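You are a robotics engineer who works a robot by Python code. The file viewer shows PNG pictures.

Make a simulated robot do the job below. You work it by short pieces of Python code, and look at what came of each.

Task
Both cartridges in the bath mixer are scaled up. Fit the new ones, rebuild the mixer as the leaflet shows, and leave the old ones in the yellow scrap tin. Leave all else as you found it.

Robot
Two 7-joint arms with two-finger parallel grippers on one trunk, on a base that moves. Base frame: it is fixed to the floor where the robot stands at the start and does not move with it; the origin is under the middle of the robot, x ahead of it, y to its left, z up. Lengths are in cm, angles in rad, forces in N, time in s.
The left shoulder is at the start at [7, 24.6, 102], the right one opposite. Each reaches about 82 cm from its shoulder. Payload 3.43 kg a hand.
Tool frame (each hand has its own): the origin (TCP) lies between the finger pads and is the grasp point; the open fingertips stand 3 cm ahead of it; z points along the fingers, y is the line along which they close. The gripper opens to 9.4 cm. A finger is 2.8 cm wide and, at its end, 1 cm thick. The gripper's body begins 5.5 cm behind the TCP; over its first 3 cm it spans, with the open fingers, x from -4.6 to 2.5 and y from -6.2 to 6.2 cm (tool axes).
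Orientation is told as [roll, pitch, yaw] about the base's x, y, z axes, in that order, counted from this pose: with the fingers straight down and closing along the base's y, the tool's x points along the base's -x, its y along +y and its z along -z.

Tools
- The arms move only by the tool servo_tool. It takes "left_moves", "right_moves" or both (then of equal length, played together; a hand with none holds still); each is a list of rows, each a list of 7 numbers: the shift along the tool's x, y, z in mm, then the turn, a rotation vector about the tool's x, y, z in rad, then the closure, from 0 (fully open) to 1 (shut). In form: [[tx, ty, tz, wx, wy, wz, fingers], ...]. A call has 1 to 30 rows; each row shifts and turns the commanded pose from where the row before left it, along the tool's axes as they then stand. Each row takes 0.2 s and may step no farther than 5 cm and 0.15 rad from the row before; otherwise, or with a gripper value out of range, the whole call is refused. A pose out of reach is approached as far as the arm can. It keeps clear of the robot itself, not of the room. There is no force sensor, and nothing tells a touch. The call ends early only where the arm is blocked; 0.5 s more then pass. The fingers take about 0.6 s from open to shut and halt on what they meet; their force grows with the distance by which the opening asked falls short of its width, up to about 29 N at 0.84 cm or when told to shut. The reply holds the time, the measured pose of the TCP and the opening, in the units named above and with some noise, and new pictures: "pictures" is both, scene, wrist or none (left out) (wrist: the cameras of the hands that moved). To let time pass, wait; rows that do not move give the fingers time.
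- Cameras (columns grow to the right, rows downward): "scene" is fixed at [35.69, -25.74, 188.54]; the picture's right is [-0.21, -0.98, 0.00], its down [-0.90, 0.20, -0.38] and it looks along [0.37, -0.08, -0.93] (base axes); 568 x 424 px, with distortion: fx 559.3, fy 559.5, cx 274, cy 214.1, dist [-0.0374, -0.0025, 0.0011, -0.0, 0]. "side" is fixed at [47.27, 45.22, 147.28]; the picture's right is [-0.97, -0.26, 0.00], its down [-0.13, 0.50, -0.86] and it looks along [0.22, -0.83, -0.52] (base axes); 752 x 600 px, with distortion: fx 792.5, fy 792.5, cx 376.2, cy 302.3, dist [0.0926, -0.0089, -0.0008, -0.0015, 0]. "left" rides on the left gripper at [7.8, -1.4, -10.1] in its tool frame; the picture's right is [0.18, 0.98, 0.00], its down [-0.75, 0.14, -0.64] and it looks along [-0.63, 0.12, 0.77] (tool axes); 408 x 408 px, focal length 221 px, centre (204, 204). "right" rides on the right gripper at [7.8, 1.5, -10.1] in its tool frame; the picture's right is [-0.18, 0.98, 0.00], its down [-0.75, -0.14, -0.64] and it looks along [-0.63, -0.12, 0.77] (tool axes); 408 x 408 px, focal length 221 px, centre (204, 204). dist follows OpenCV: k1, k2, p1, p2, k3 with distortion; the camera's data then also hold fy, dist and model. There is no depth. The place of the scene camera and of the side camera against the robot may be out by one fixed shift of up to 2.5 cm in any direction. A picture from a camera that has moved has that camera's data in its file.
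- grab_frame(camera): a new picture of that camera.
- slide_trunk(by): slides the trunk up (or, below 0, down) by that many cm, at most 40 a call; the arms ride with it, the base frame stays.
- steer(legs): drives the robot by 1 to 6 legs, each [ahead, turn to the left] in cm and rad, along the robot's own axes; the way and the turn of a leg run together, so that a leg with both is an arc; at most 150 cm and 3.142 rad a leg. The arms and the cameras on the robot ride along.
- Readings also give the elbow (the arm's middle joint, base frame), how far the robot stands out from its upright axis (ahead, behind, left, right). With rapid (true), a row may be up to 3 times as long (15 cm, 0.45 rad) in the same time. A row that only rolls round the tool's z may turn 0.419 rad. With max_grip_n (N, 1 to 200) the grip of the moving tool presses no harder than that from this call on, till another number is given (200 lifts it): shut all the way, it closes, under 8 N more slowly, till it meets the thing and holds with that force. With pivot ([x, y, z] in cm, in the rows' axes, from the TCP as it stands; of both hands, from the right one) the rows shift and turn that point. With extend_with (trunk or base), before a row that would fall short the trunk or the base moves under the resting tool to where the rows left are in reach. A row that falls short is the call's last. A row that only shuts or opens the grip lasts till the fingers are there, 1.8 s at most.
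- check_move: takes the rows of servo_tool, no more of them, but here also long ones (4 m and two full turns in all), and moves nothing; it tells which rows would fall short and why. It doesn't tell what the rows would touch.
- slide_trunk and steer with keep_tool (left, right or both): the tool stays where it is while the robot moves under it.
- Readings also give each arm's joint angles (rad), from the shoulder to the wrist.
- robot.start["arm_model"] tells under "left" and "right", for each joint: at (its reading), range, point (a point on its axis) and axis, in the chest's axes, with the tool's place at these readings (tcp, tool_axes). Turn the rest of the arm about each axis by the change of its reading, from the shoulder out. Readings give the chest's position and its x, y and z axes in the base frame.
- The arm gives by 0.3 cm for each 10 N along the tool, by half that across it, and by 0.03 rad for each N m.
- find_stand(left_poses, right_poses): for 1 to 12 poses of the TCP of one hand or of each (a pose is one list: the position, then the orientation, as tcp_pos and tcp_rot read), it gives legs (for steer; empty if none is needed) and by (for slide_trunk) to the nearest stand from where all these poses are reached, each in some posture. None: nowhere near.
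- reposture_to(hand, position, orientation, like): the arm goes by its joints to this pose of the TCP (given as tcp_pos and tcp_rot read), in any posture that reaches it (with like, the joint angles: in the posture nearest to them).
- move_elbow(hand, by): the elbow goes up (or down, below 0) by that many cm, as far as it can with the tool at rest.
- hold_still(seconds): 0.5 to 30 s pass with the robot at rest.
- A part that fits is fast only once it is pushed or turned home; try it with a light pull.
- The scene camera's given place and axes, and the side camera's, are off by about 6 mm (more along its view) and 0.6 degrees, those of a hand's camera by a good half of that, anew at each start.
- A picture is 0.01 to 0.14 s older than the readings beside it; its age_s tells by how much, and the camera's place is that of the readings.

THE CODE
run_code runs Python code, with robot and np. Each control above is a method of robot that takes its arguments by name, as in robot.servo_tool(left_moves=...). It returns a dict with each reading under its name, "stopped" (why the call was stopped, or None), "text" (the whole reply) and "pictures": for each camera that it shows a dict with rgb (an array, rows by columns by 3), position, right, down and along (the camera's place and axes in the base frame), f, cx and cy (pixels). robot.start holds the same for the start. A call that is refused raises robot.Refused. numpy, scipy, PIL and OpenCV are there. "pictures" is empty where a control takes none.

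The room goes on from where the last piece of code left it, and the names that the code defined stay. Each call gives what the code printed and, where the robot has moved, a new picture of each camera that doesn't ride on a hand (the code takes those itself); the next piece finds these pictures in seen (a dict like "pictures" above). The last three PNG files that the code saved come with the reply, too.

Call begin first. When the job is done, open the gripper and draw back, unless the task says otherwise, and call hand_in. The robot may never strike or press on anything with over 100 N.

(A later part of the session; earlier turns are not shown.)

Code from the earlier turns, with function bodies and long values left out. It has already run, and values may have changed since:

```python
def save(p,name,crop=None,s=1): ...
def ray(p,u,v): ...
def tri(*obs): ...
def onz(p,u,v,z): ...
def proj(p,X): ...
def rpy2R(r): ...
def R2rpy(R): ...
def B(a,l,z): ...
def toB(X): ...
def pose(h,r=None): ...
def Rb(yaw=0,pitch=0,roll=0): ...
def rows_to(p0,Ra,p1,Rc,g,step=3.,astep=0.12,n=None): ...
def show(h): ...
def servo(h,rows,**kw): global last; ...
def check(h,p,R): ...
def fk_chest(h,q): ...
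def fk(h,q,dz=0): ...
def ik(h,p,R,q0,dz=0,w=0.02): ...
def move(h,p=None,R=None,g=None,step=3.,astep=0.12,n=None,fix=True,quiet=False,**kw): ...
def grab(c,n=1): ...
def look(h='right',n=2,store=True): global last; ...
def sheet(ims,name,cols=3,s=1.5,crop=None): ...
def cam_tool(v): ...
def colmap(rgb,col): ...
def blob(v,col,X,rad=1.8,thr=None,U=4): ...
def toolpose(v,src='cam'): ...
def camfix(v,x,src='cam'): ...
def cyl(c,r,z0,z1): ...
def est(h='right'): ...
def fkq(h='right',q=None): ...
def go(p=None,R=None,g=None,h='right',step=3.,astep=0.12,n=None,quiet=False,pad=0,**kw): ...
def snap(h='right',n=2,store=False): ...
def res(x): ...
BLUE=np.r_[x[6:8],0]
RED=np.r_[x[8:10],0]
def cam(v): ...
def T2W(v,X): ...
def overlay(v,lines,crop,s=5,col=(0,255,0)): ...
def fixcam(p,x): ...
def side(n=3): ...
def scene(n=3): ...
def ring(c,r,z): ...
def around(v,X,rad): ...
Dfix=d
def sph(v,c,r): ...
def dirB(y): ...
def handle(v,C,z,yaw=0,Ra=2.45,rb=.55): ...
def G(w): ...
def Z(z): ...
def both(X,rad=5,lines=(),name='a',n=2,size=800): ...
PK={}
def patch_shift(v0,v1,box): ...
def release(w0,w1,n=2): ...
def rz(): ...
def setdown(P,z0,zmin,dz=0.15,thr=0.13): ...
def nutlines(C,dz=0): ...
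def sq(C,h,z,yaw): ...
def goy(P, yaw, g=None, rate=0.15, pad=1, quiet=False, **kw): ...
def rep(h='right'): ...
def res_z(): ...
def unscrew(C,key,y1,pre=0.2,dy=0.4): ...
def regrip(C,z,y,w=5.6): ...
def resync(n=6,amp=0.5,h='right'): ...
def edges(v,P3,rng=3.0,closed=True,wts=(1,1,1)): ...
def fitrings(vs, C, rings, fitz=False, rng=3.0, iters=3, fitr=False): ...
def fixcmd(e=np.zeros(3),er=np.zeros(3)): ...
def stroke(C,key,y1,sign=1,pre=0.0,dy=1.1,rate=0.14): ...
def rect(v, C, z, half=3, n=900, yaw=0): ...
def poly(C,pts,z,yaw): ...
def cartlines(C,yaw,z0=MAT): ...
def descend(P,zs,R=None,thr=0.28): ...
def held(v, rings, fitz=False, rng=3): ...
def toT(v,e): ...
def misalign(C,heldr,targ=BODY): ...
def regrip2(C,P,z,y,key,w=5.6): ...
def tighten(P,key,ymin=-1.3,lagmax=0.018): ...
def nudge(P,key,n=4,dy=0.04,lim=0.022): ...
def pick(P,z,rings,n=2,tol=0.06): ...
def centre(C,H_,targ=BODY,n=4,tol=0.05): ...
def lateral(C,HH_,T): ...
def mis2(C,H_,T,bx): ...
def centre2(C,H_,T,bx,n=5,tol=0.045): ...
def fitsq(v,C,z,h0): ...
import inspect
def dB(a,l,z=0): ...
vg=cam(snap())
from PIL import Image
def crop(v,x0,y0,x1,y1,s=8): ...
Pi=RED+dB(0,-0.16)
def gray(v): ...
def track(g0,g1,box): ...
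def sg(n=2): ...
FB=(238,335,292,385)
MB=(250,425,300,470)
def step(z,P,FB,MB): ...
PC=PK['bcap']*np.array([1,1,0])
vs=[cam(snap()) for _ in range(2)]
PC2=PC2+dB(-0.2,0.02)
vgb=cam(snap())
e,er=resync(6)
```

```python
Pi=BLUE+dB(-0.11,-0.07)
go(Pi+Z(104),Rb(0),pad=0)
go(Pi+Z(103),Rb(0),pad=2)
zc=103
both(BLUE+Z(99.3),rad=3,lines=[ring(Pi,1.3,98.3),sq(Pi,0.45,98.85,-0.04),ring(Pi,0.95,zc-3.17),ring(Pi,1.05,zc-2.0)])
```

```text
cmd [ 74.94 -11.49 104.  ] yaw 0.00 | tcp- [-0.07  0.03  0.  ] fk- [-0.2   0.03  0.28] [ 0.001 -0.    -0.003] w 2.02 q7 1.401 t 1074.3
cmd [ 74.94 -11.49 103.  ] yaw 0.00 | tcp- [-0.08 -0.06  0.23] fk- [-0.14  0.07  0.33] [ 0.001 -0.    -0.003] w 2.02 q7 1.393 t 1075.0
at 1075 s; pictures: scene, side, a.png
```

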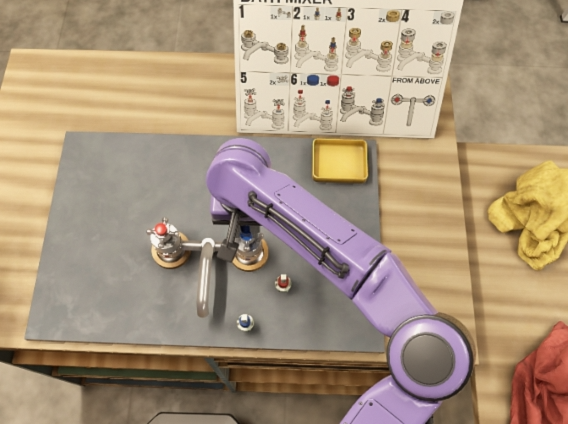

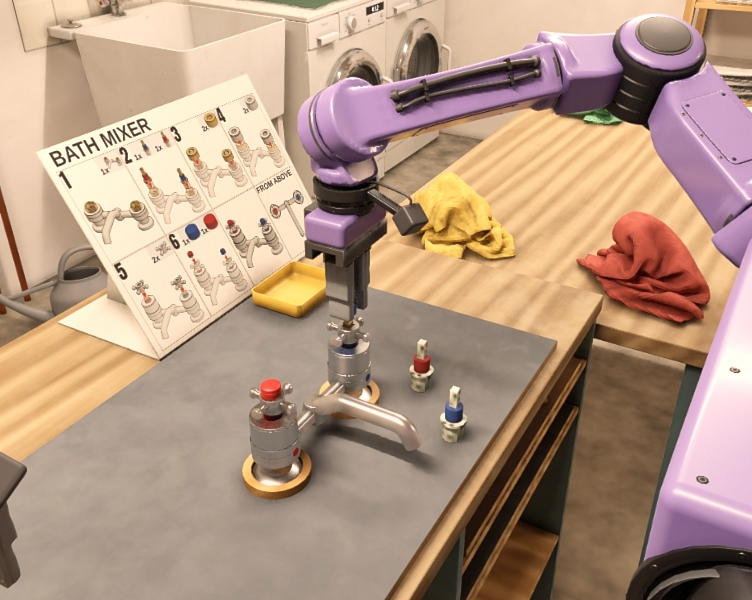

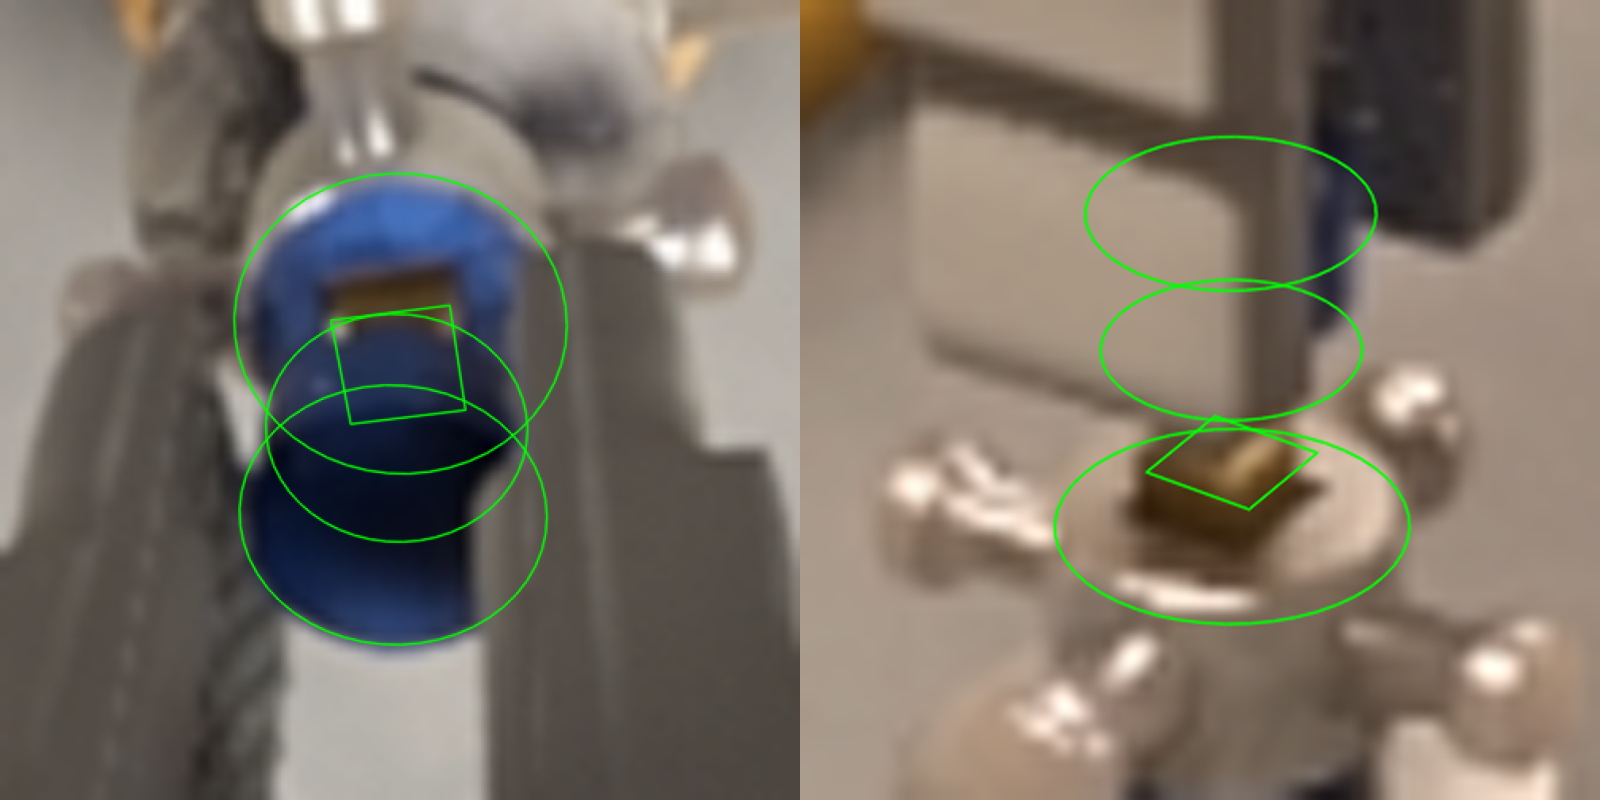

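```python
Pi=BLUE+dB(-0.13,-0.08)
go(Pi+Z(102.6),Rb(0),pad=1)
ok=descend(Pi,[102.3,102.05,101.85,101.7,101.55,101.4,101.25,101.1,100.95],thr=.42)
print(ok); rep()
both(BLUE+Z(99),rad=3)
```

```text
cmd [ 74.92 -11.5  102.6 ] yaw 0.00 | tcp- [-0.15  0.19 -0.04] fk- [-0.07  0.    0.18] [ 0.001 -0.002 -0.003] w 2.02 q7 1.391 t 1075.6
102.30:0.14(-0.03,0.07) 102.05:0.12(-0.09,0.01) 101.85:0.18(-0.02,-0.05) 101.70:0.11(-0.05,0.12) 101.55:0.09(-0.00,0.15) 101.40:0.19(-0.05,0.06) 101.25:0.24(-0.05,0.16) 101.10:0.26(-0.06,0.16) 100.95:0.40(-0.07,0.16)
True
cmd [ 74.92 -11.5  100.95] yaw 0.00 | tcp- [-0.07  0.16  0.46] fk- [0.03 0.03 0.33] [-0.002 -0.005 -0.001] w 2.02 q7 1.381 t 1082.5
at 1083 s; pictures: scene, side, a.png
```

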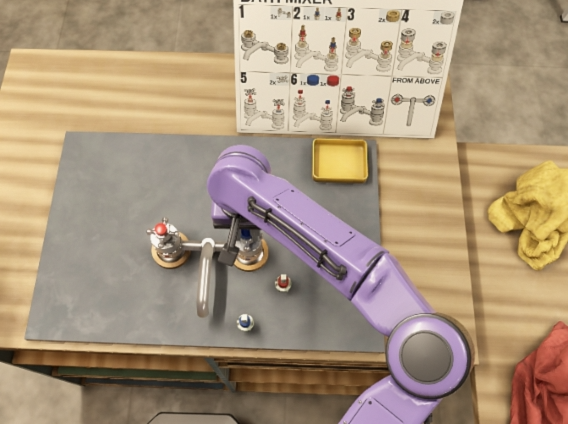

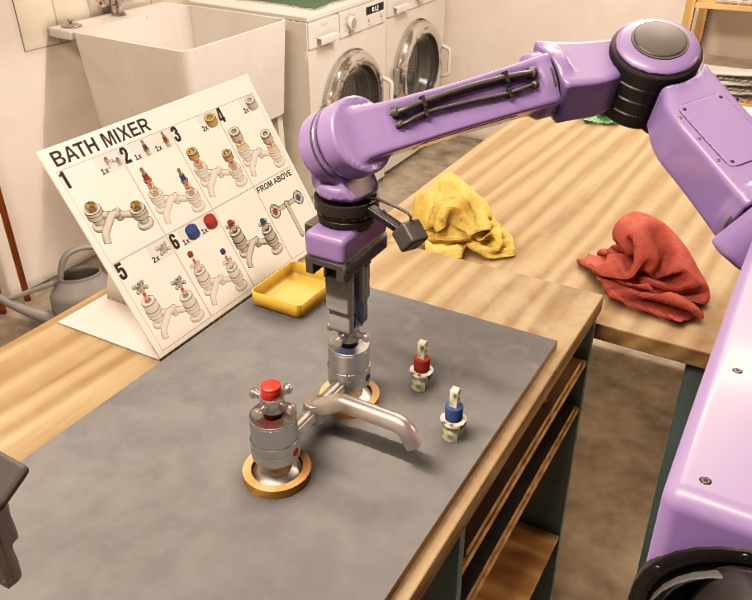

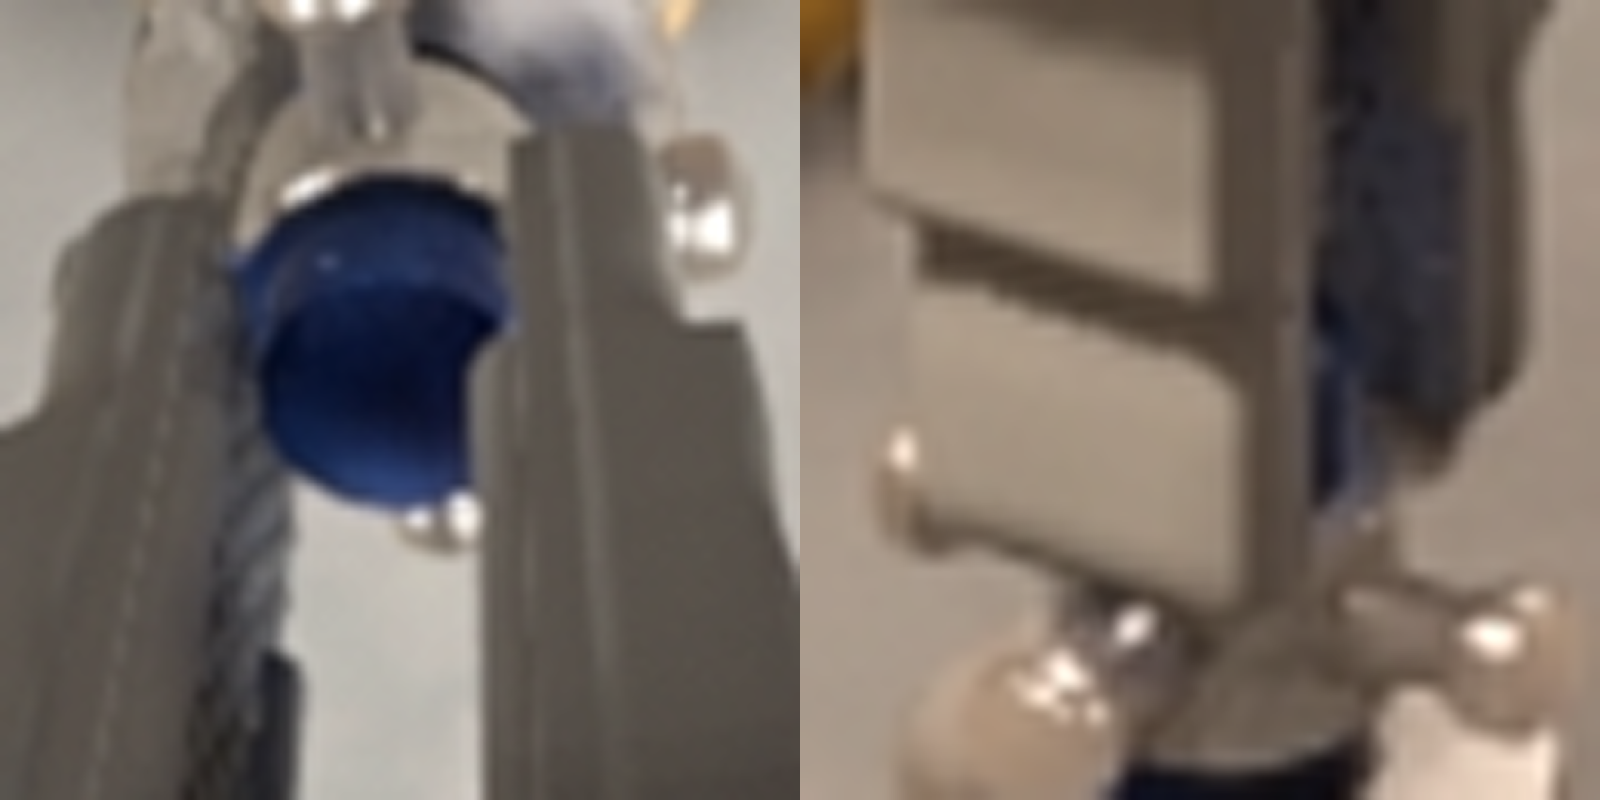

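```python
g0=sg()
FB=(322,272,372,325); MB=(328,350,372,388)
for z in (100.8,100.68,101.0,101.25,101.4,101.5,101.57,101.63):
    f,m,r=step(z,Pi,FB,MB)
    if f>0.06 or m>0.02: break
```

```text
cmd 100.80 finger dx -0.00 dz -0.005 | body dx 0.00 dz 0.004 | rz 0.55
cmd 100.68 finger dx 0.01 dz -0.008 | body dx 0.00 dz 0.004 | rz 0.65
cmd 101.00 finger dx 0.05 dz 0.031 | body dx 0.00 dz 0.002 | rz 0.35
cmd 101.25 finger dx 0.04 dz 0.026 | body dx 0.00 dz 0.002 | rz 0.14
cmd 101.40 finger dx 0.04 dz 0.025 | body dx 0.00 dz 0.004 | rz -0.05
cmd 101.50 finger dx 0.04 dz 0.026 | body dx 0.00 dz 0.004 | rz -0.14
cmd 101.57 finger dx 0.04 dz 0.037 | body dx 0.00 dz 0.002 | rz -0.18
cmd 101.63 finger dx 0.03 dz 0.042 | body dx 0.00 dz 0.000 | rz -0.27
at 1088 s; pictures: scene, side
```

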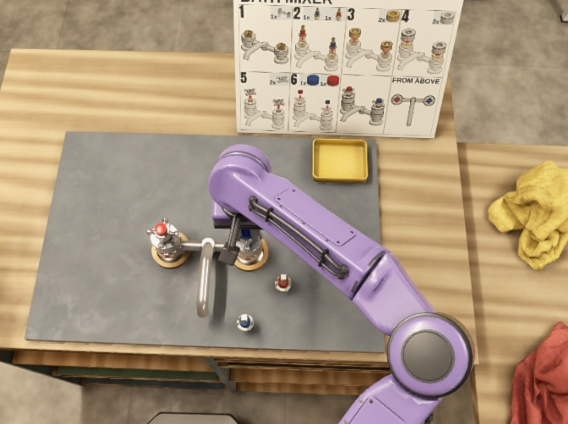

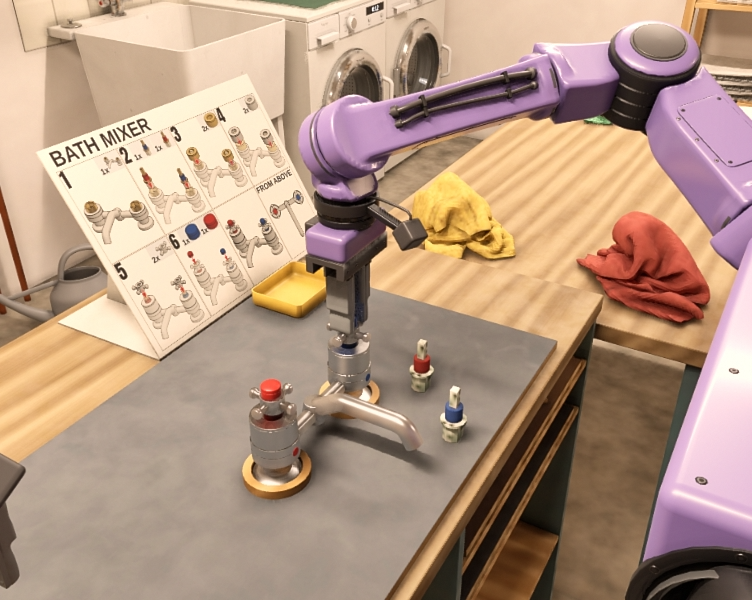

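```python
for z in (101.2,100.85,101.28): step(z,Pi,FB,MB)
release(2.1,4.0)
go(Pi+Z(106),Rb(0),step=1.5,pad=1)
go(B(84,-22,110),Rb(0),pad=1)
Sn=side(); Sc=scene(); vt=cam(snap())
A=np.hstack([crop(Dfix,235,365,315,480,6),crop(Sn,235,365,315,480,6)])
Bm=np.hstack([crop(Dfix,310,295,390,410,6),crop(Sn,310,295,390,410,6)])
M=np.hstack([A,Bm])
for y in range(0,M.shape[0],60): M[y,::4]=(0,255,0)
Image.fromarray(M).save('a.png')
Image.fromarray(crop(vt,0,0,408,408,2)).save('b.png')
```

```text
cmd 101.20 finger dx 0.04 dz 0.031 | body dx 0.00 dz 0.006 | rz 0.16
cmd 100.85 finger dx 0.05 dz 0.026 | body dx 0.00 dz 0.003 | rz 0.51
cmd 101.28 finger dx 0.04 dz 0.028 | body dx 0.00 dz 0.004 | rz 0.11
cmd [ 74.92 -11.5  101.28] yaw 0.00 | tcp- [ 0.    0.13 -0.04] fk- [-0.06  0.01  0.14] [-0.    -0.002 -0.003] w 4.0 q7 1.386 t 1091.8
cmd [ 74.92 -11.5  106.  ] yaw 0.00 | tcp- [-0.05 -0.02  0.13] fk- [-0.12 -0.08  0.16] [-0.    -0.002 -0.003] w 4.0 q7 1.407 t 1093.2
cmd [ 84. -22. 110.] yaw 0.00 | tcp- [-0.14  0.15  0.  ] fk- [-0.19  0.1   0.14] [-0.    -0.001 -0.003] w 4.0 q7 1.091 t 1094.8
at 1095 s; pictures: scene, side, a.png, b.png
```

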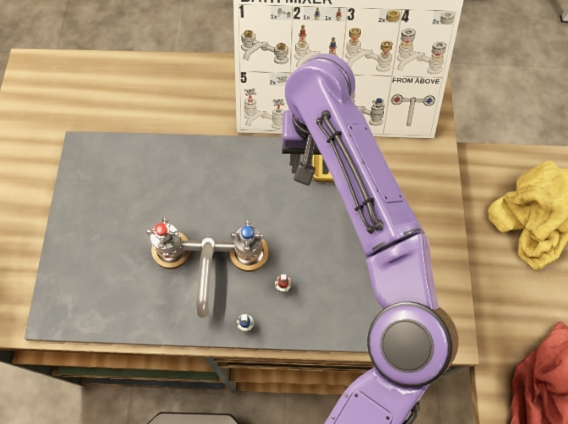

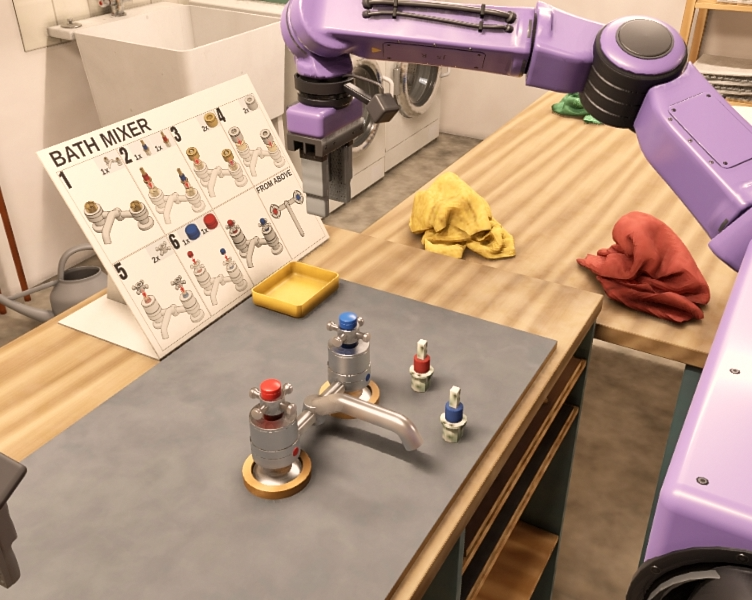

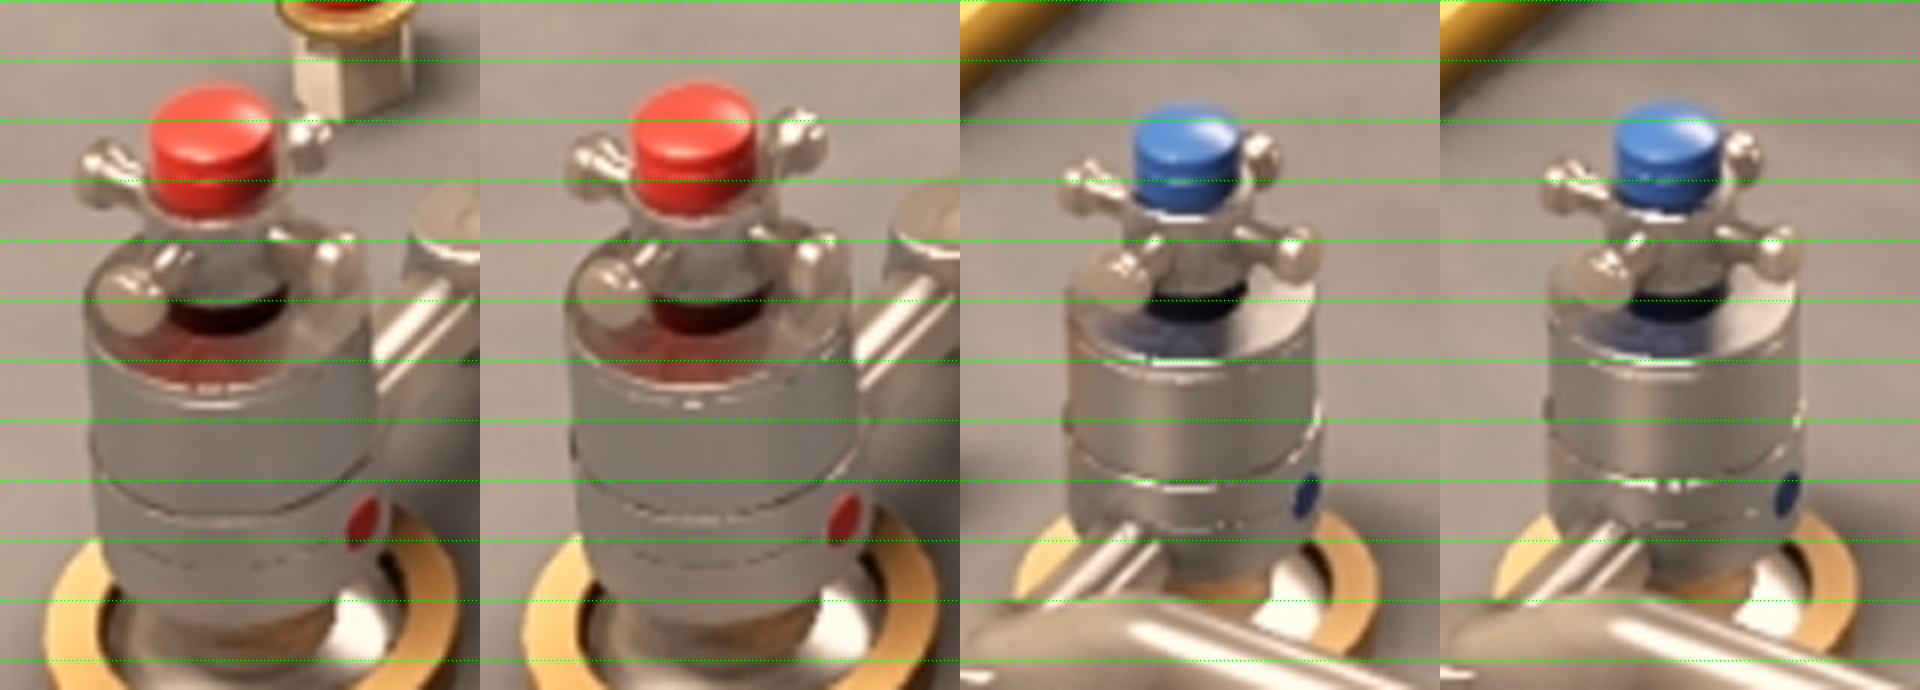

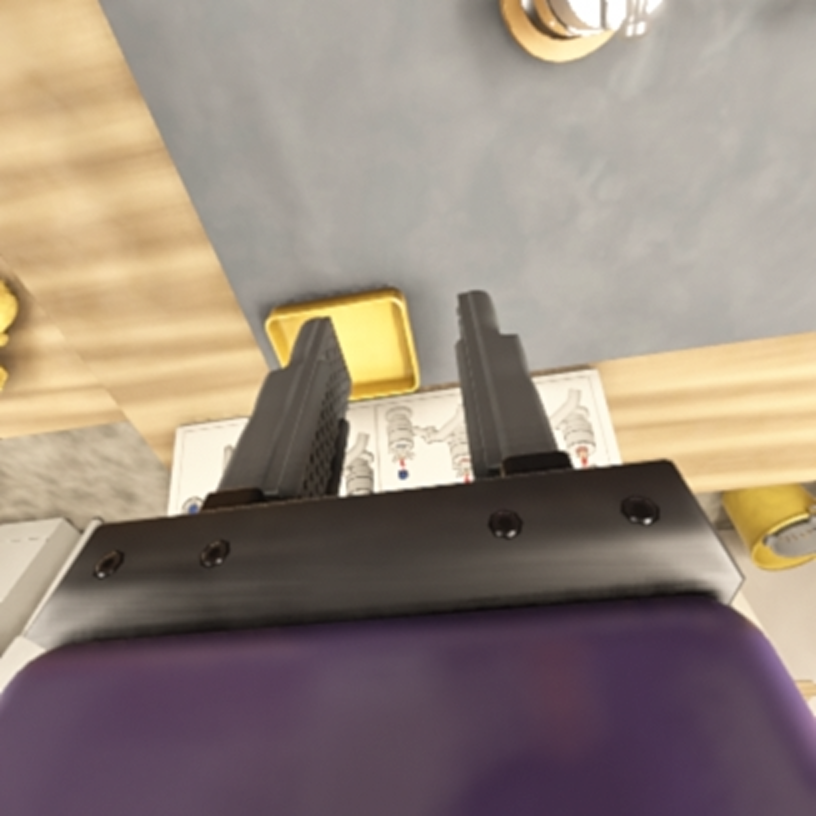

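```python
Sc0=None
try:
    Sc0=robot.start['pictures']['scene']
except Exception as ex: print(ex)
Image.fromarray(np.hstack([crop(Sn,240,245,350,325,8),crop(vt,120,130,230,210,8)])).save('a.png')
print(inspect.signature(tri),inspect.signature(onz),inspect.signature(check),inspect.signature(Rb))
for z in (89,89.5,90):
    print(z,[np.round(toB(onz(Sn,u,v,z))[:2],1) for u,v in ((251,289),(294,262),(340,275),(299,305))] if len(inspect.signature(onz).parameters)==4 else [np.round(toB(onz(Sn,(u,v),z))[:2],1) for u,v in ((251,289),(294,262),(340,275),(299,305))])
```

```text
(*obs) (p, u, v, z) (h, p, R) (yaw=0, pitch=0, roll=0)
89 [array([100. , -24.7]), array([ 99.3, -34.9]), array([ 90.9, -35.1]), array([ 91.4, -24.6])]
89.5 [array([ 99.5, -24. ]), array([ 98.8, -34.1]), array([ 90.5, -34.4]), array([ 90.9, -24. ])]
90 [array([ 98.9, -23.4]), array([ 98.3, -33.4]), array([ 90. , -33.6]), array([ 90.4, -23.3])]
at 1095 s; pictures: a.png
```

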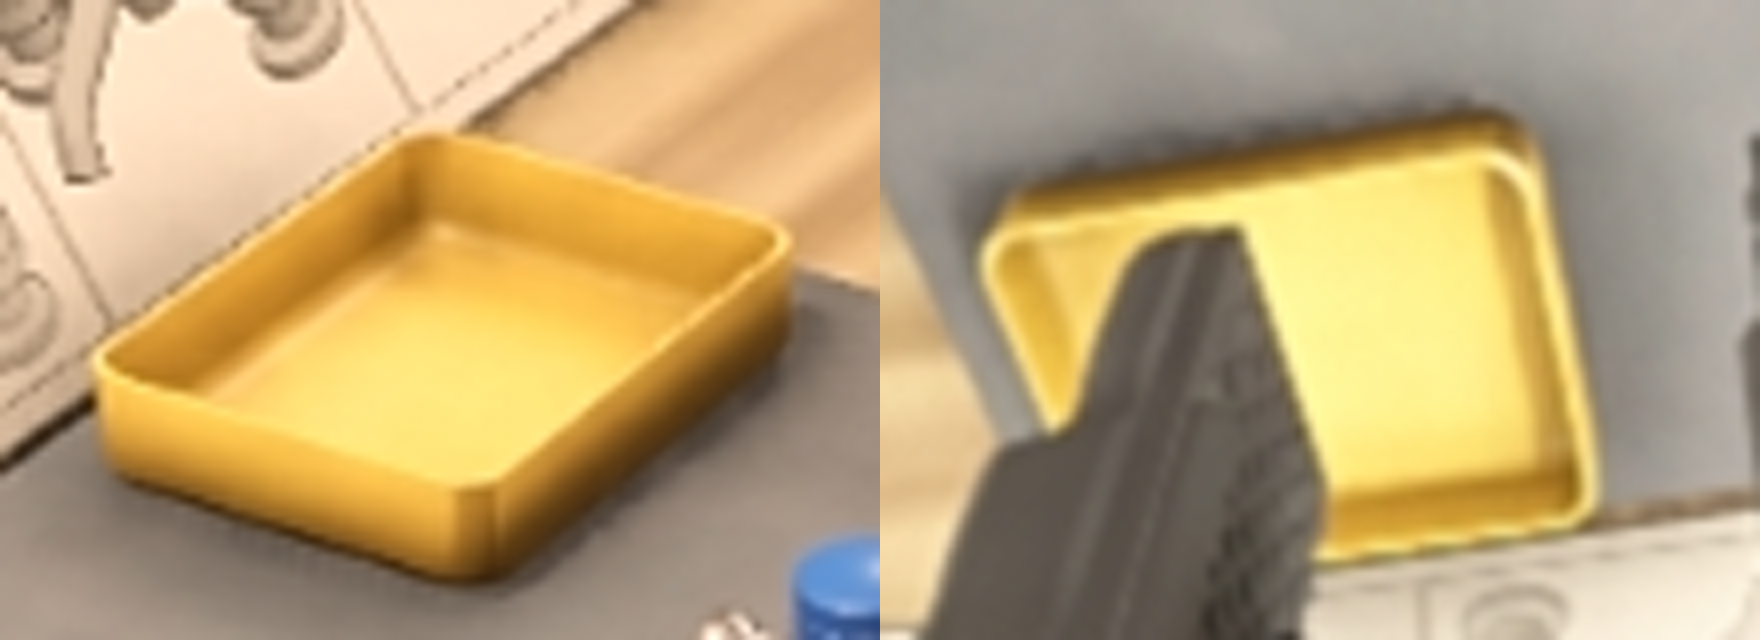

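```python
def px(x,y,x0,y0,s=8): return (x0+(x+.5)/s-.5,y0+(y+.5)/s-.5)
sidec={'farL':px(85,360,240,245),'farR':px(425,120,240,245),'nearR':px(805,235,240,245),'nearL':px(485,497,240,245)}
handc={'farL':px(1603-880,523,120,130),'nearR':px(968-880,238,120,130),'nearL':px(1522-880,140,120,130)}
for k in handc:
    try:
        X=tri((Sn,*sidec[k]),(vt,*handc[k]))
    except Exception as ex:
        X=tri((Sn,sidec[k]),(vt,handc[k]))
    X0=X[0] if isinstance(X,tuple) else X
    print(k,np.round(toB(X0),2), X[1:] if isinstance(X,tuple) else '')
for z in (89.5,90):
    print(z,{k:np.round(toB(onz(Sn,*sidec[k],z))[:2],1) for k in sidec},{k:np.round(toB(onz(vt,*handc[k],z))[:2],1) for k in handc})
for p in (0,0.25,-0.25): print(p, np.round(toB(Rb(0,p)[:,2])-toB(np.zeros(3)),2))
```

```text
farL [ 99.41 -23.65  89.7 ] ([0.11, 0.11],)
nearR [ 90.63 -34.67  89.5 ] ([0.01, 0.01],)
nearL [ 90.52 -23.68  89.51] ([0.02, 0.02],)
89.5 {'farL': array([ 99.5, -23.8]), 'farR': array([ 99.4, -34.7]), 'nearR': array([ 90.6, -34.7]), 'nearL': array([ 90.5, -23.7])} {'farL': array([ 99.7, -23.7]), 'nearR': array([ 90.6, -34.7]), 'nearL': array([ 90.5, -23.7])}
90 {'farL': array([ 98.9, -23.2]), 'farR': array([ 98.9, -33.9]), 'nearR': array([ 90.2, -33.9]), 'nearL': array([ 90., -23.])} {'farL': array([ 99.3, -23.6]), 'nearR': array([ 90.4, -34.4]), 'nearL': array([ 90.3, -23.6])}
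0 [ 0.  0. -1.]
0.25 [-0.25  0.   -0.97]
-0.25 [ 0.25 -0.   -0.97]
at 1095 s; pictures: none, as the robot has not moved
```

```python
def tcp_for(P,z,pitch,d=2.1):
    R=Rb(0,pitch)
    return P*np.array([1,1,0])+Z(z)-d*R[:,2],R
for pitch in (-0.15,-0.3):
    for P in (B(94.7,-31.5,0),B(94.7,-26.9,0)):
        for z in (93.6,100):
            p,R=tcp_for(P,z,pitch)
            r=check('right',p,R)
            print(pitch,np.round(toB(p),1),r if r is not None else '')
```

```text
-0.15 [ 94.4 -31.5  95.7] every row is in reach
-0.15 [ 94.4 -31.5 102.1] right hand would fall short: row 10 (row 10: the arm is stretched; short by 0.8 cm and 0.0 rad; the last pose is in reach with the trunk moved by 5.0 cm; with extend_with the robot looks for a place from which the rows are in reach)
-0.15 [ 94.4 -26.9  95.7] every row is in reach
-0.15 [ 94.4 -26.9 102.1] every row is in reach
-0.3 [ 94.1 -31.5  95.6] every row is in reach
-0.3 [ 94.1 -31.5 102. ] every row is in reach
-0.3 [ 94.1 -26.9  95.6] every row is in reach
-0.3 [ 94.1 -26.9 102. ] every row is in reach
at 1095 s; pictures: scene, side
```

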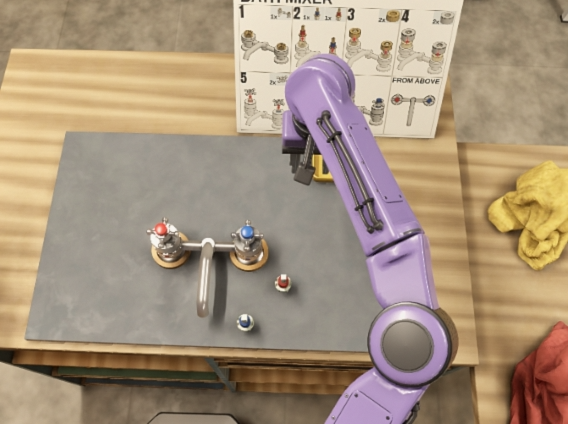

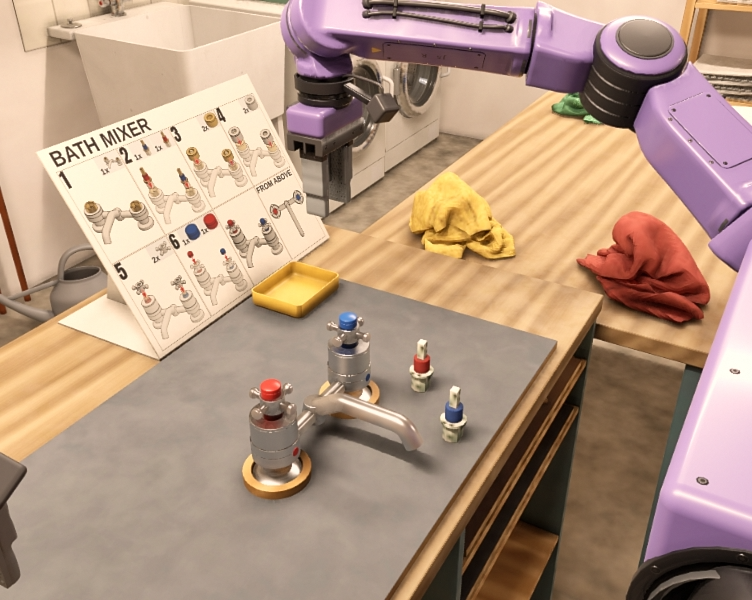

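```python
PIT=-0.3
PO=PK['rold']*np.array([1,1,0])
p,R=tcp_for(PO,106,PIT)
go(p,R,g=G(3.2),pad=0)
p,R=tcp_for(PO,96.6,PIT)
go(p,R,pad=2)
both(PO+Z(92.5),rad=4.5,lines=[sq(PO,0.45,94.15,0),ring(PO,1.1,91.85),ring(PO,1.5,89.9)])
```

```text
cmd [ 67.88 -18.   108.01] yaw 0.00 | tcp- [-0.08  0.05  0.14] fk- [-0.13 -0.01  0.19] [-0.001 -0.004 -0.003] w 3.23 q7 1.524 t 1096.5
cmd [ 67.88 -18.    98.61] yaw 0.00 | tcp- [-0.07  0.14 -0.07] fk- [-0.09  0.07 -0.12] [-0.003 -0.001 -0.005] w 3.23 q7 1.517 t 1097.9
at 1098 s; pictures: scene, side, a.png
```

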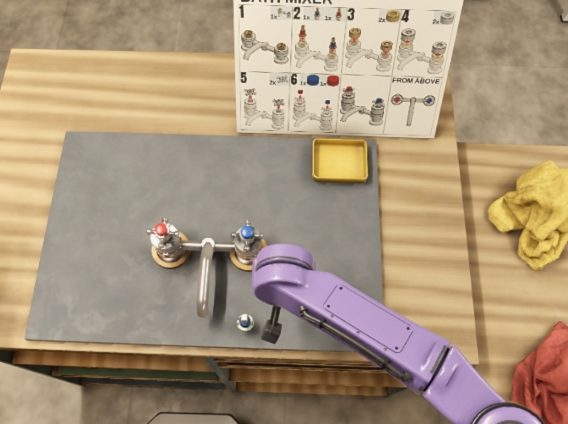

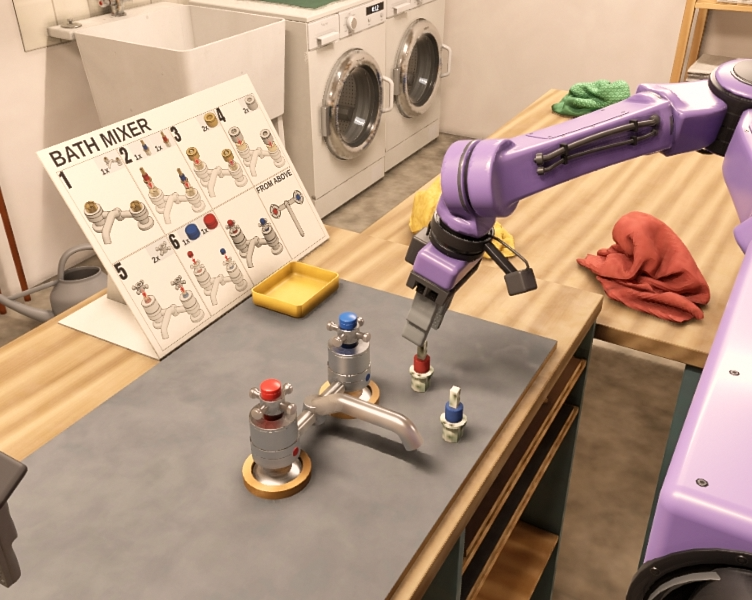

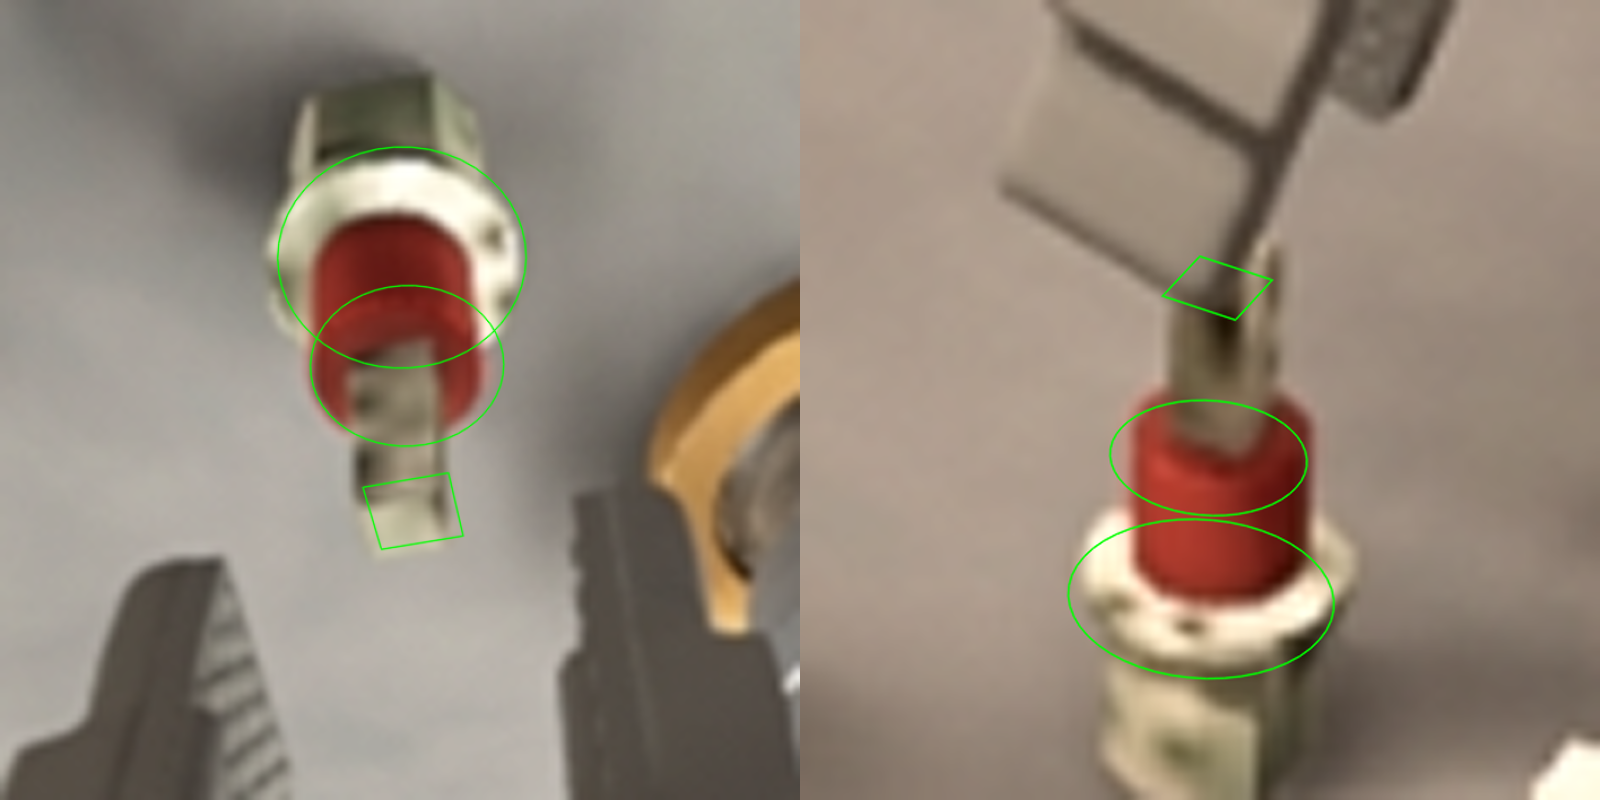

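```python
PO2=PO+dB(0,-0.13)
p,R=tcp_for(PO2,93.6,PIT)
go(p,R,step=1.5,pad=1)
go(p,R,g=G(1.6),pad=2)
go(p,R,g=1.0,pad=3,max_grip_n=25)
go(p+Z(1),R,step=0.5,pad=0)
go(p+Z(4.5),R,step=1.5,pad=1)
both(PO2+Z(96.5),rad=5.5,lines=[sq(PO2,0.45,94.15+4.5,0),ring(PO2,1.5,89.9+4.5)])
```

```text
cmd [ 67.88 -18.13  95.61] yaw 0.00 | tcp- [ 0.02  0.11 -0.15] fk- [ 0.    0.   -0.07] [-0.002 -0.001 -0.006] w 3.23 q7 1.508 t 1099.2
cmd [ 67.88 -18.13  95.61] yaw 0.00 | tcp- [-0.06  0.08 -0.03] fk- [-0.06 -0.01 -0.09] [-0.002 -0.001 -0.006] w 1.59 q7 1.51 t 1100.1
cmd [ 67.88 -18.13  95.61] yaw 0.00 | tcp- [-0.04  0.09 -0.03] fk- [-0.03  0.   -0.09] [-0.002 -0.001 -0.006] w 0.81 q7 1.511 t 1101.9
cmd [ 67.88 -18.13  96.61] yaw 0.00 | tcp- [-0.02  0.21 -0.1 ] fk- [-0.07  0.14 -0.11] [-0.004  0.001 -0.006] w 0.81 q7 1.513 t 1102.9
cmd [ 67.88 -18.13 100.11] yaw 0.00 | tcp- [ 0.05  0.19 -0.01] fk- [-0.05  0.13 -0.04] [-0.002  0.001 -0.006] w 0.81 q7 1.506 t 1104.3
at 1104 s; pictures: scene, side, a.png
```

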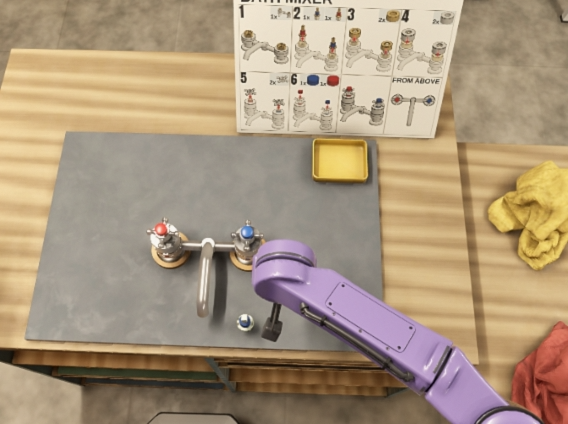

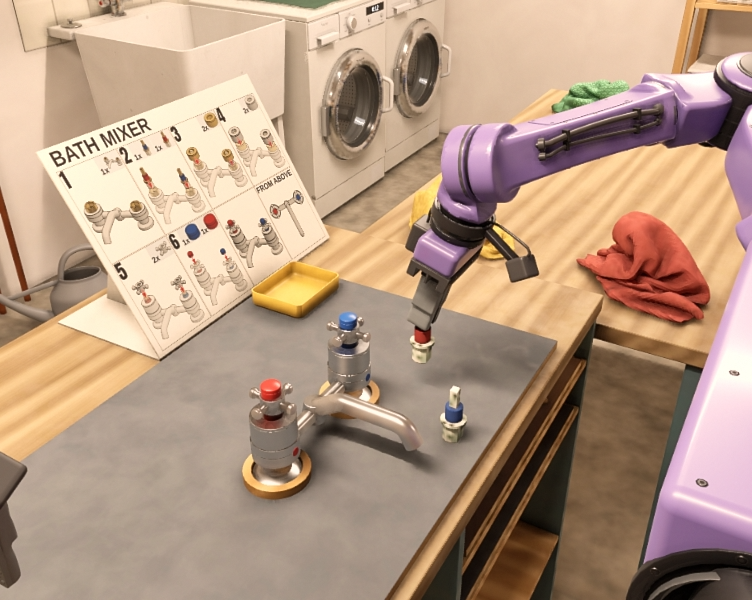

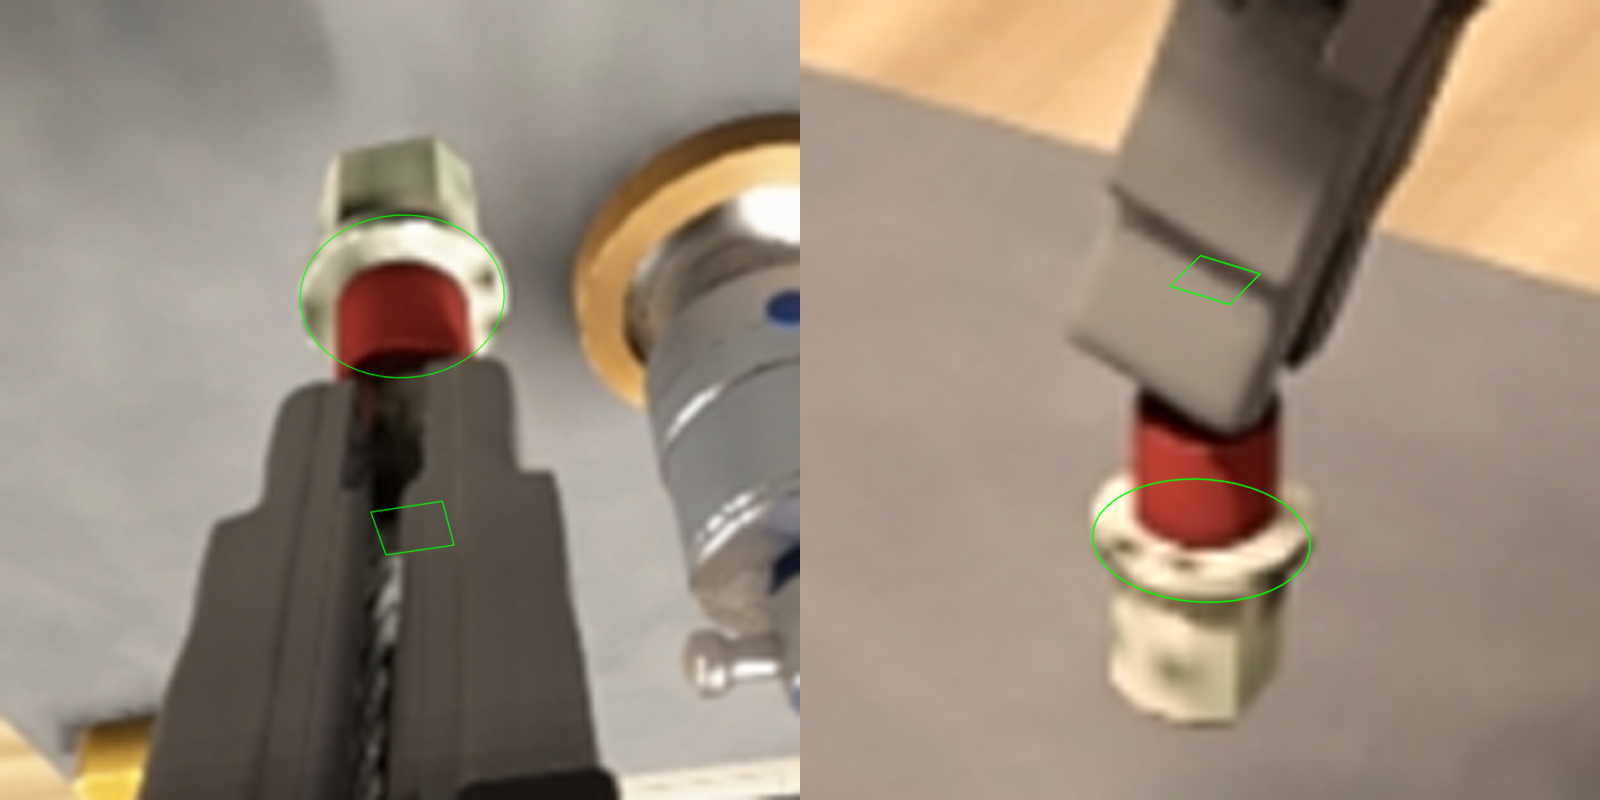

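```python
T1=B(94.8,-31.5,0)
p,R=tcp_for(B(69,-29,0),93.6+5.5,PIT); go(p,R,step=2.0,pad=0)
p,R=tcp_for(T1,93.6+5.5,PIT); go(p,R,step=2.0,pad=2)
def tinl(z): return np.array([B(90.55,-23.7,z),B(99.5,-23.7,z),B(99.5,-34.7,z),B(90.55,-34.7,z),B(90.55,-23.7,z)])
both(T1+Z(91),rad=8,lines=[tinl(89.55),ring(T1,1.2,87.5),ring(T1,1.5,89.9+5.5)])
```

```text
cmd [ 68.38 -29.   101.11] yaw 0.00 | tcp- [-0.24 -0.02 -0.08] fk- [-0.21  0.06 -0.14] [ 0.001 -0.    -0.001] w 0.81 q7 1.218 t 1106.1
cmd [ 94.18 -31.5  101.11] yaw 0.00 | tcp- [ 0.01  0.09 -0.01] fk- [-0.05  0.    0.01] [ 0.002 -0.    -0.003] w 0.81 q7 0.562 t 1109.9
at 1110 s; pictures: scene, side, a.png
```

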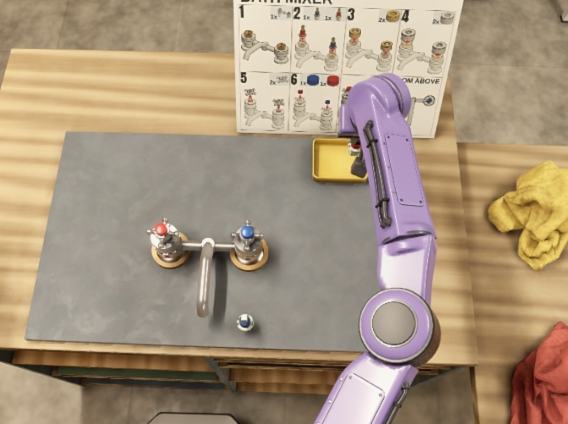

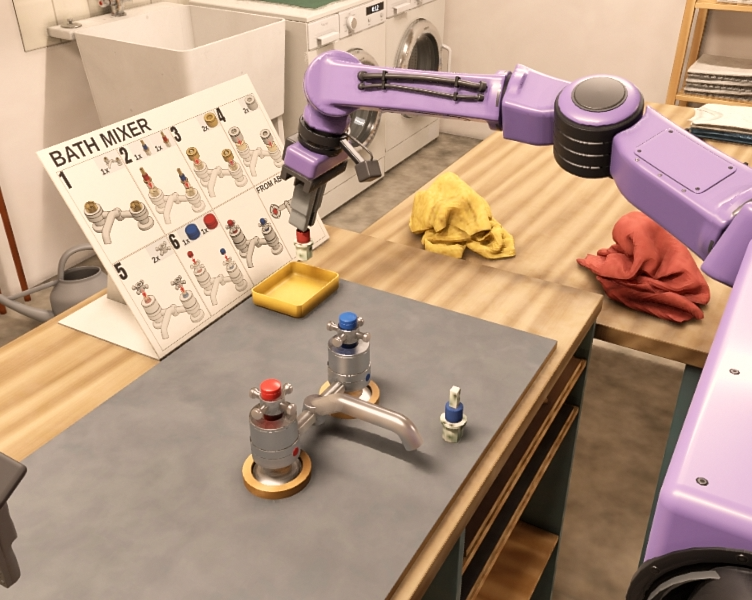

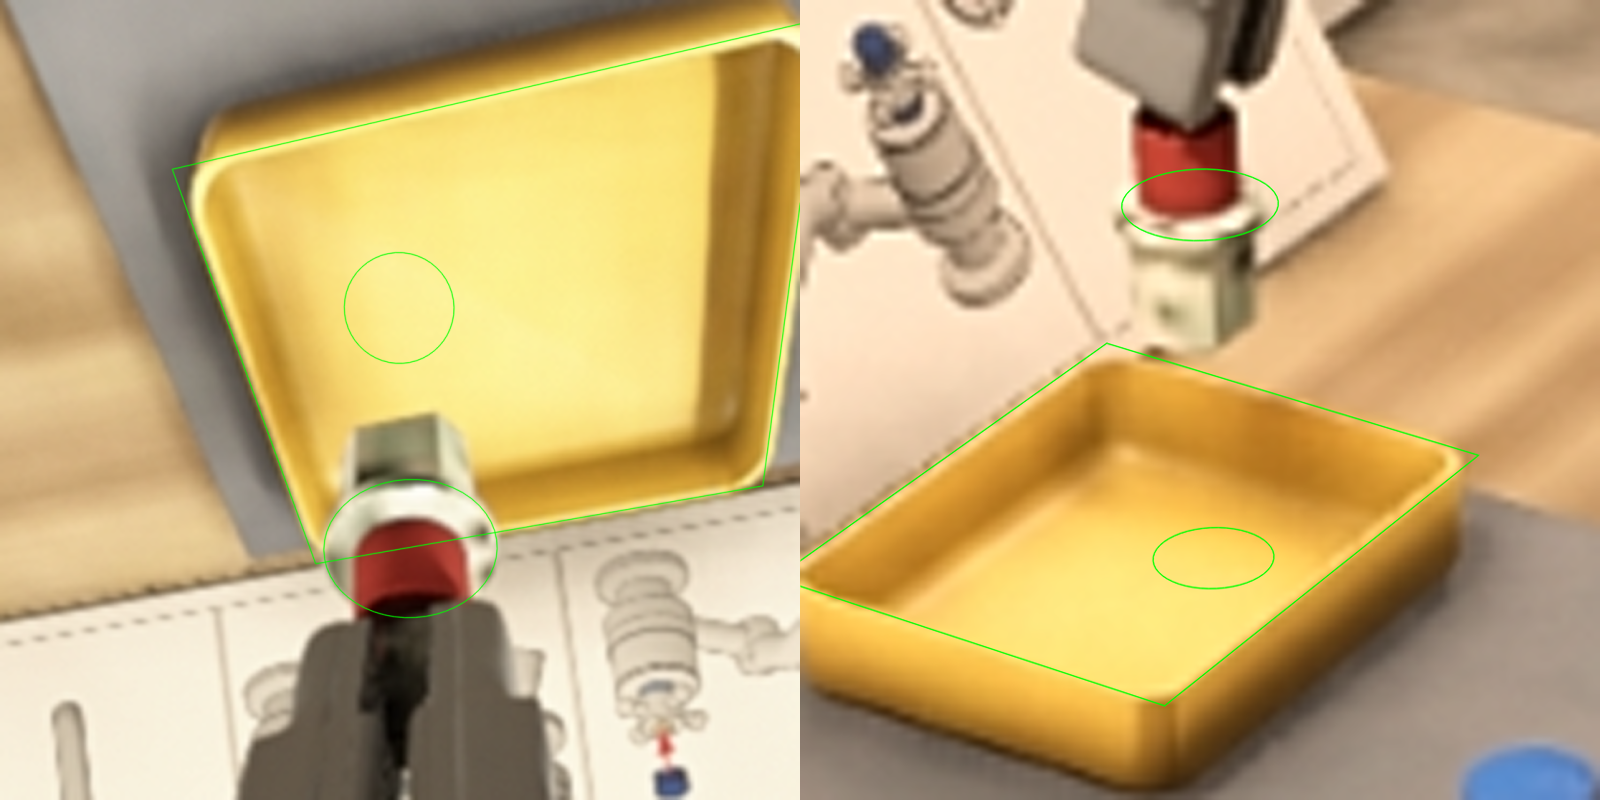

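```python
p,R=tcp_for(T1,93.6,PIT)
Pxy=p*np.array([1,1,0])
go(Pxy+Z(97.0),R,step=1.5,pad=1)
ok=descend(Pxy,[96.6,96.35,96.2,96.05,95.9,95.78,95.66,95.54,95.42],R=R,thr=.2)
print(ok); rep()
both(T1+Z(90.5),rad=6,lines=[ring(T1,1.2,87.5)])
```

```text
cmd [ 94.18 -31.5   97.  ] yaw 0.00 | tcp- [ 0.03  0.13 -0.09] fk- [-0.03  0.07 -0.2 ] [ 0.001 -0.001 -0.002] w 0.81 q7 0.557 t 1111.7
96.60:-0.07(0.17,0.16) 96.35:-0.18(0.12,0.15) 96.20:-0.10(0.02,0.19) 96.05:0.01(0.11,0.06) 95.90:0.10(0.12,0.07) 95.78:0.21(0.07,0.11) BLOCKED
False
cmd [ 94.18 -31.5   95.78] yaw 0.00 | tcp- [0.07 0.11 0.3 ] fk- [ 0.04 -0.01  0.12] [-0.005 -0.007 -0.004] w 0.81 q7 0.55 t 1119.3
at 1119 s; pictures: scene, side, a.png
```

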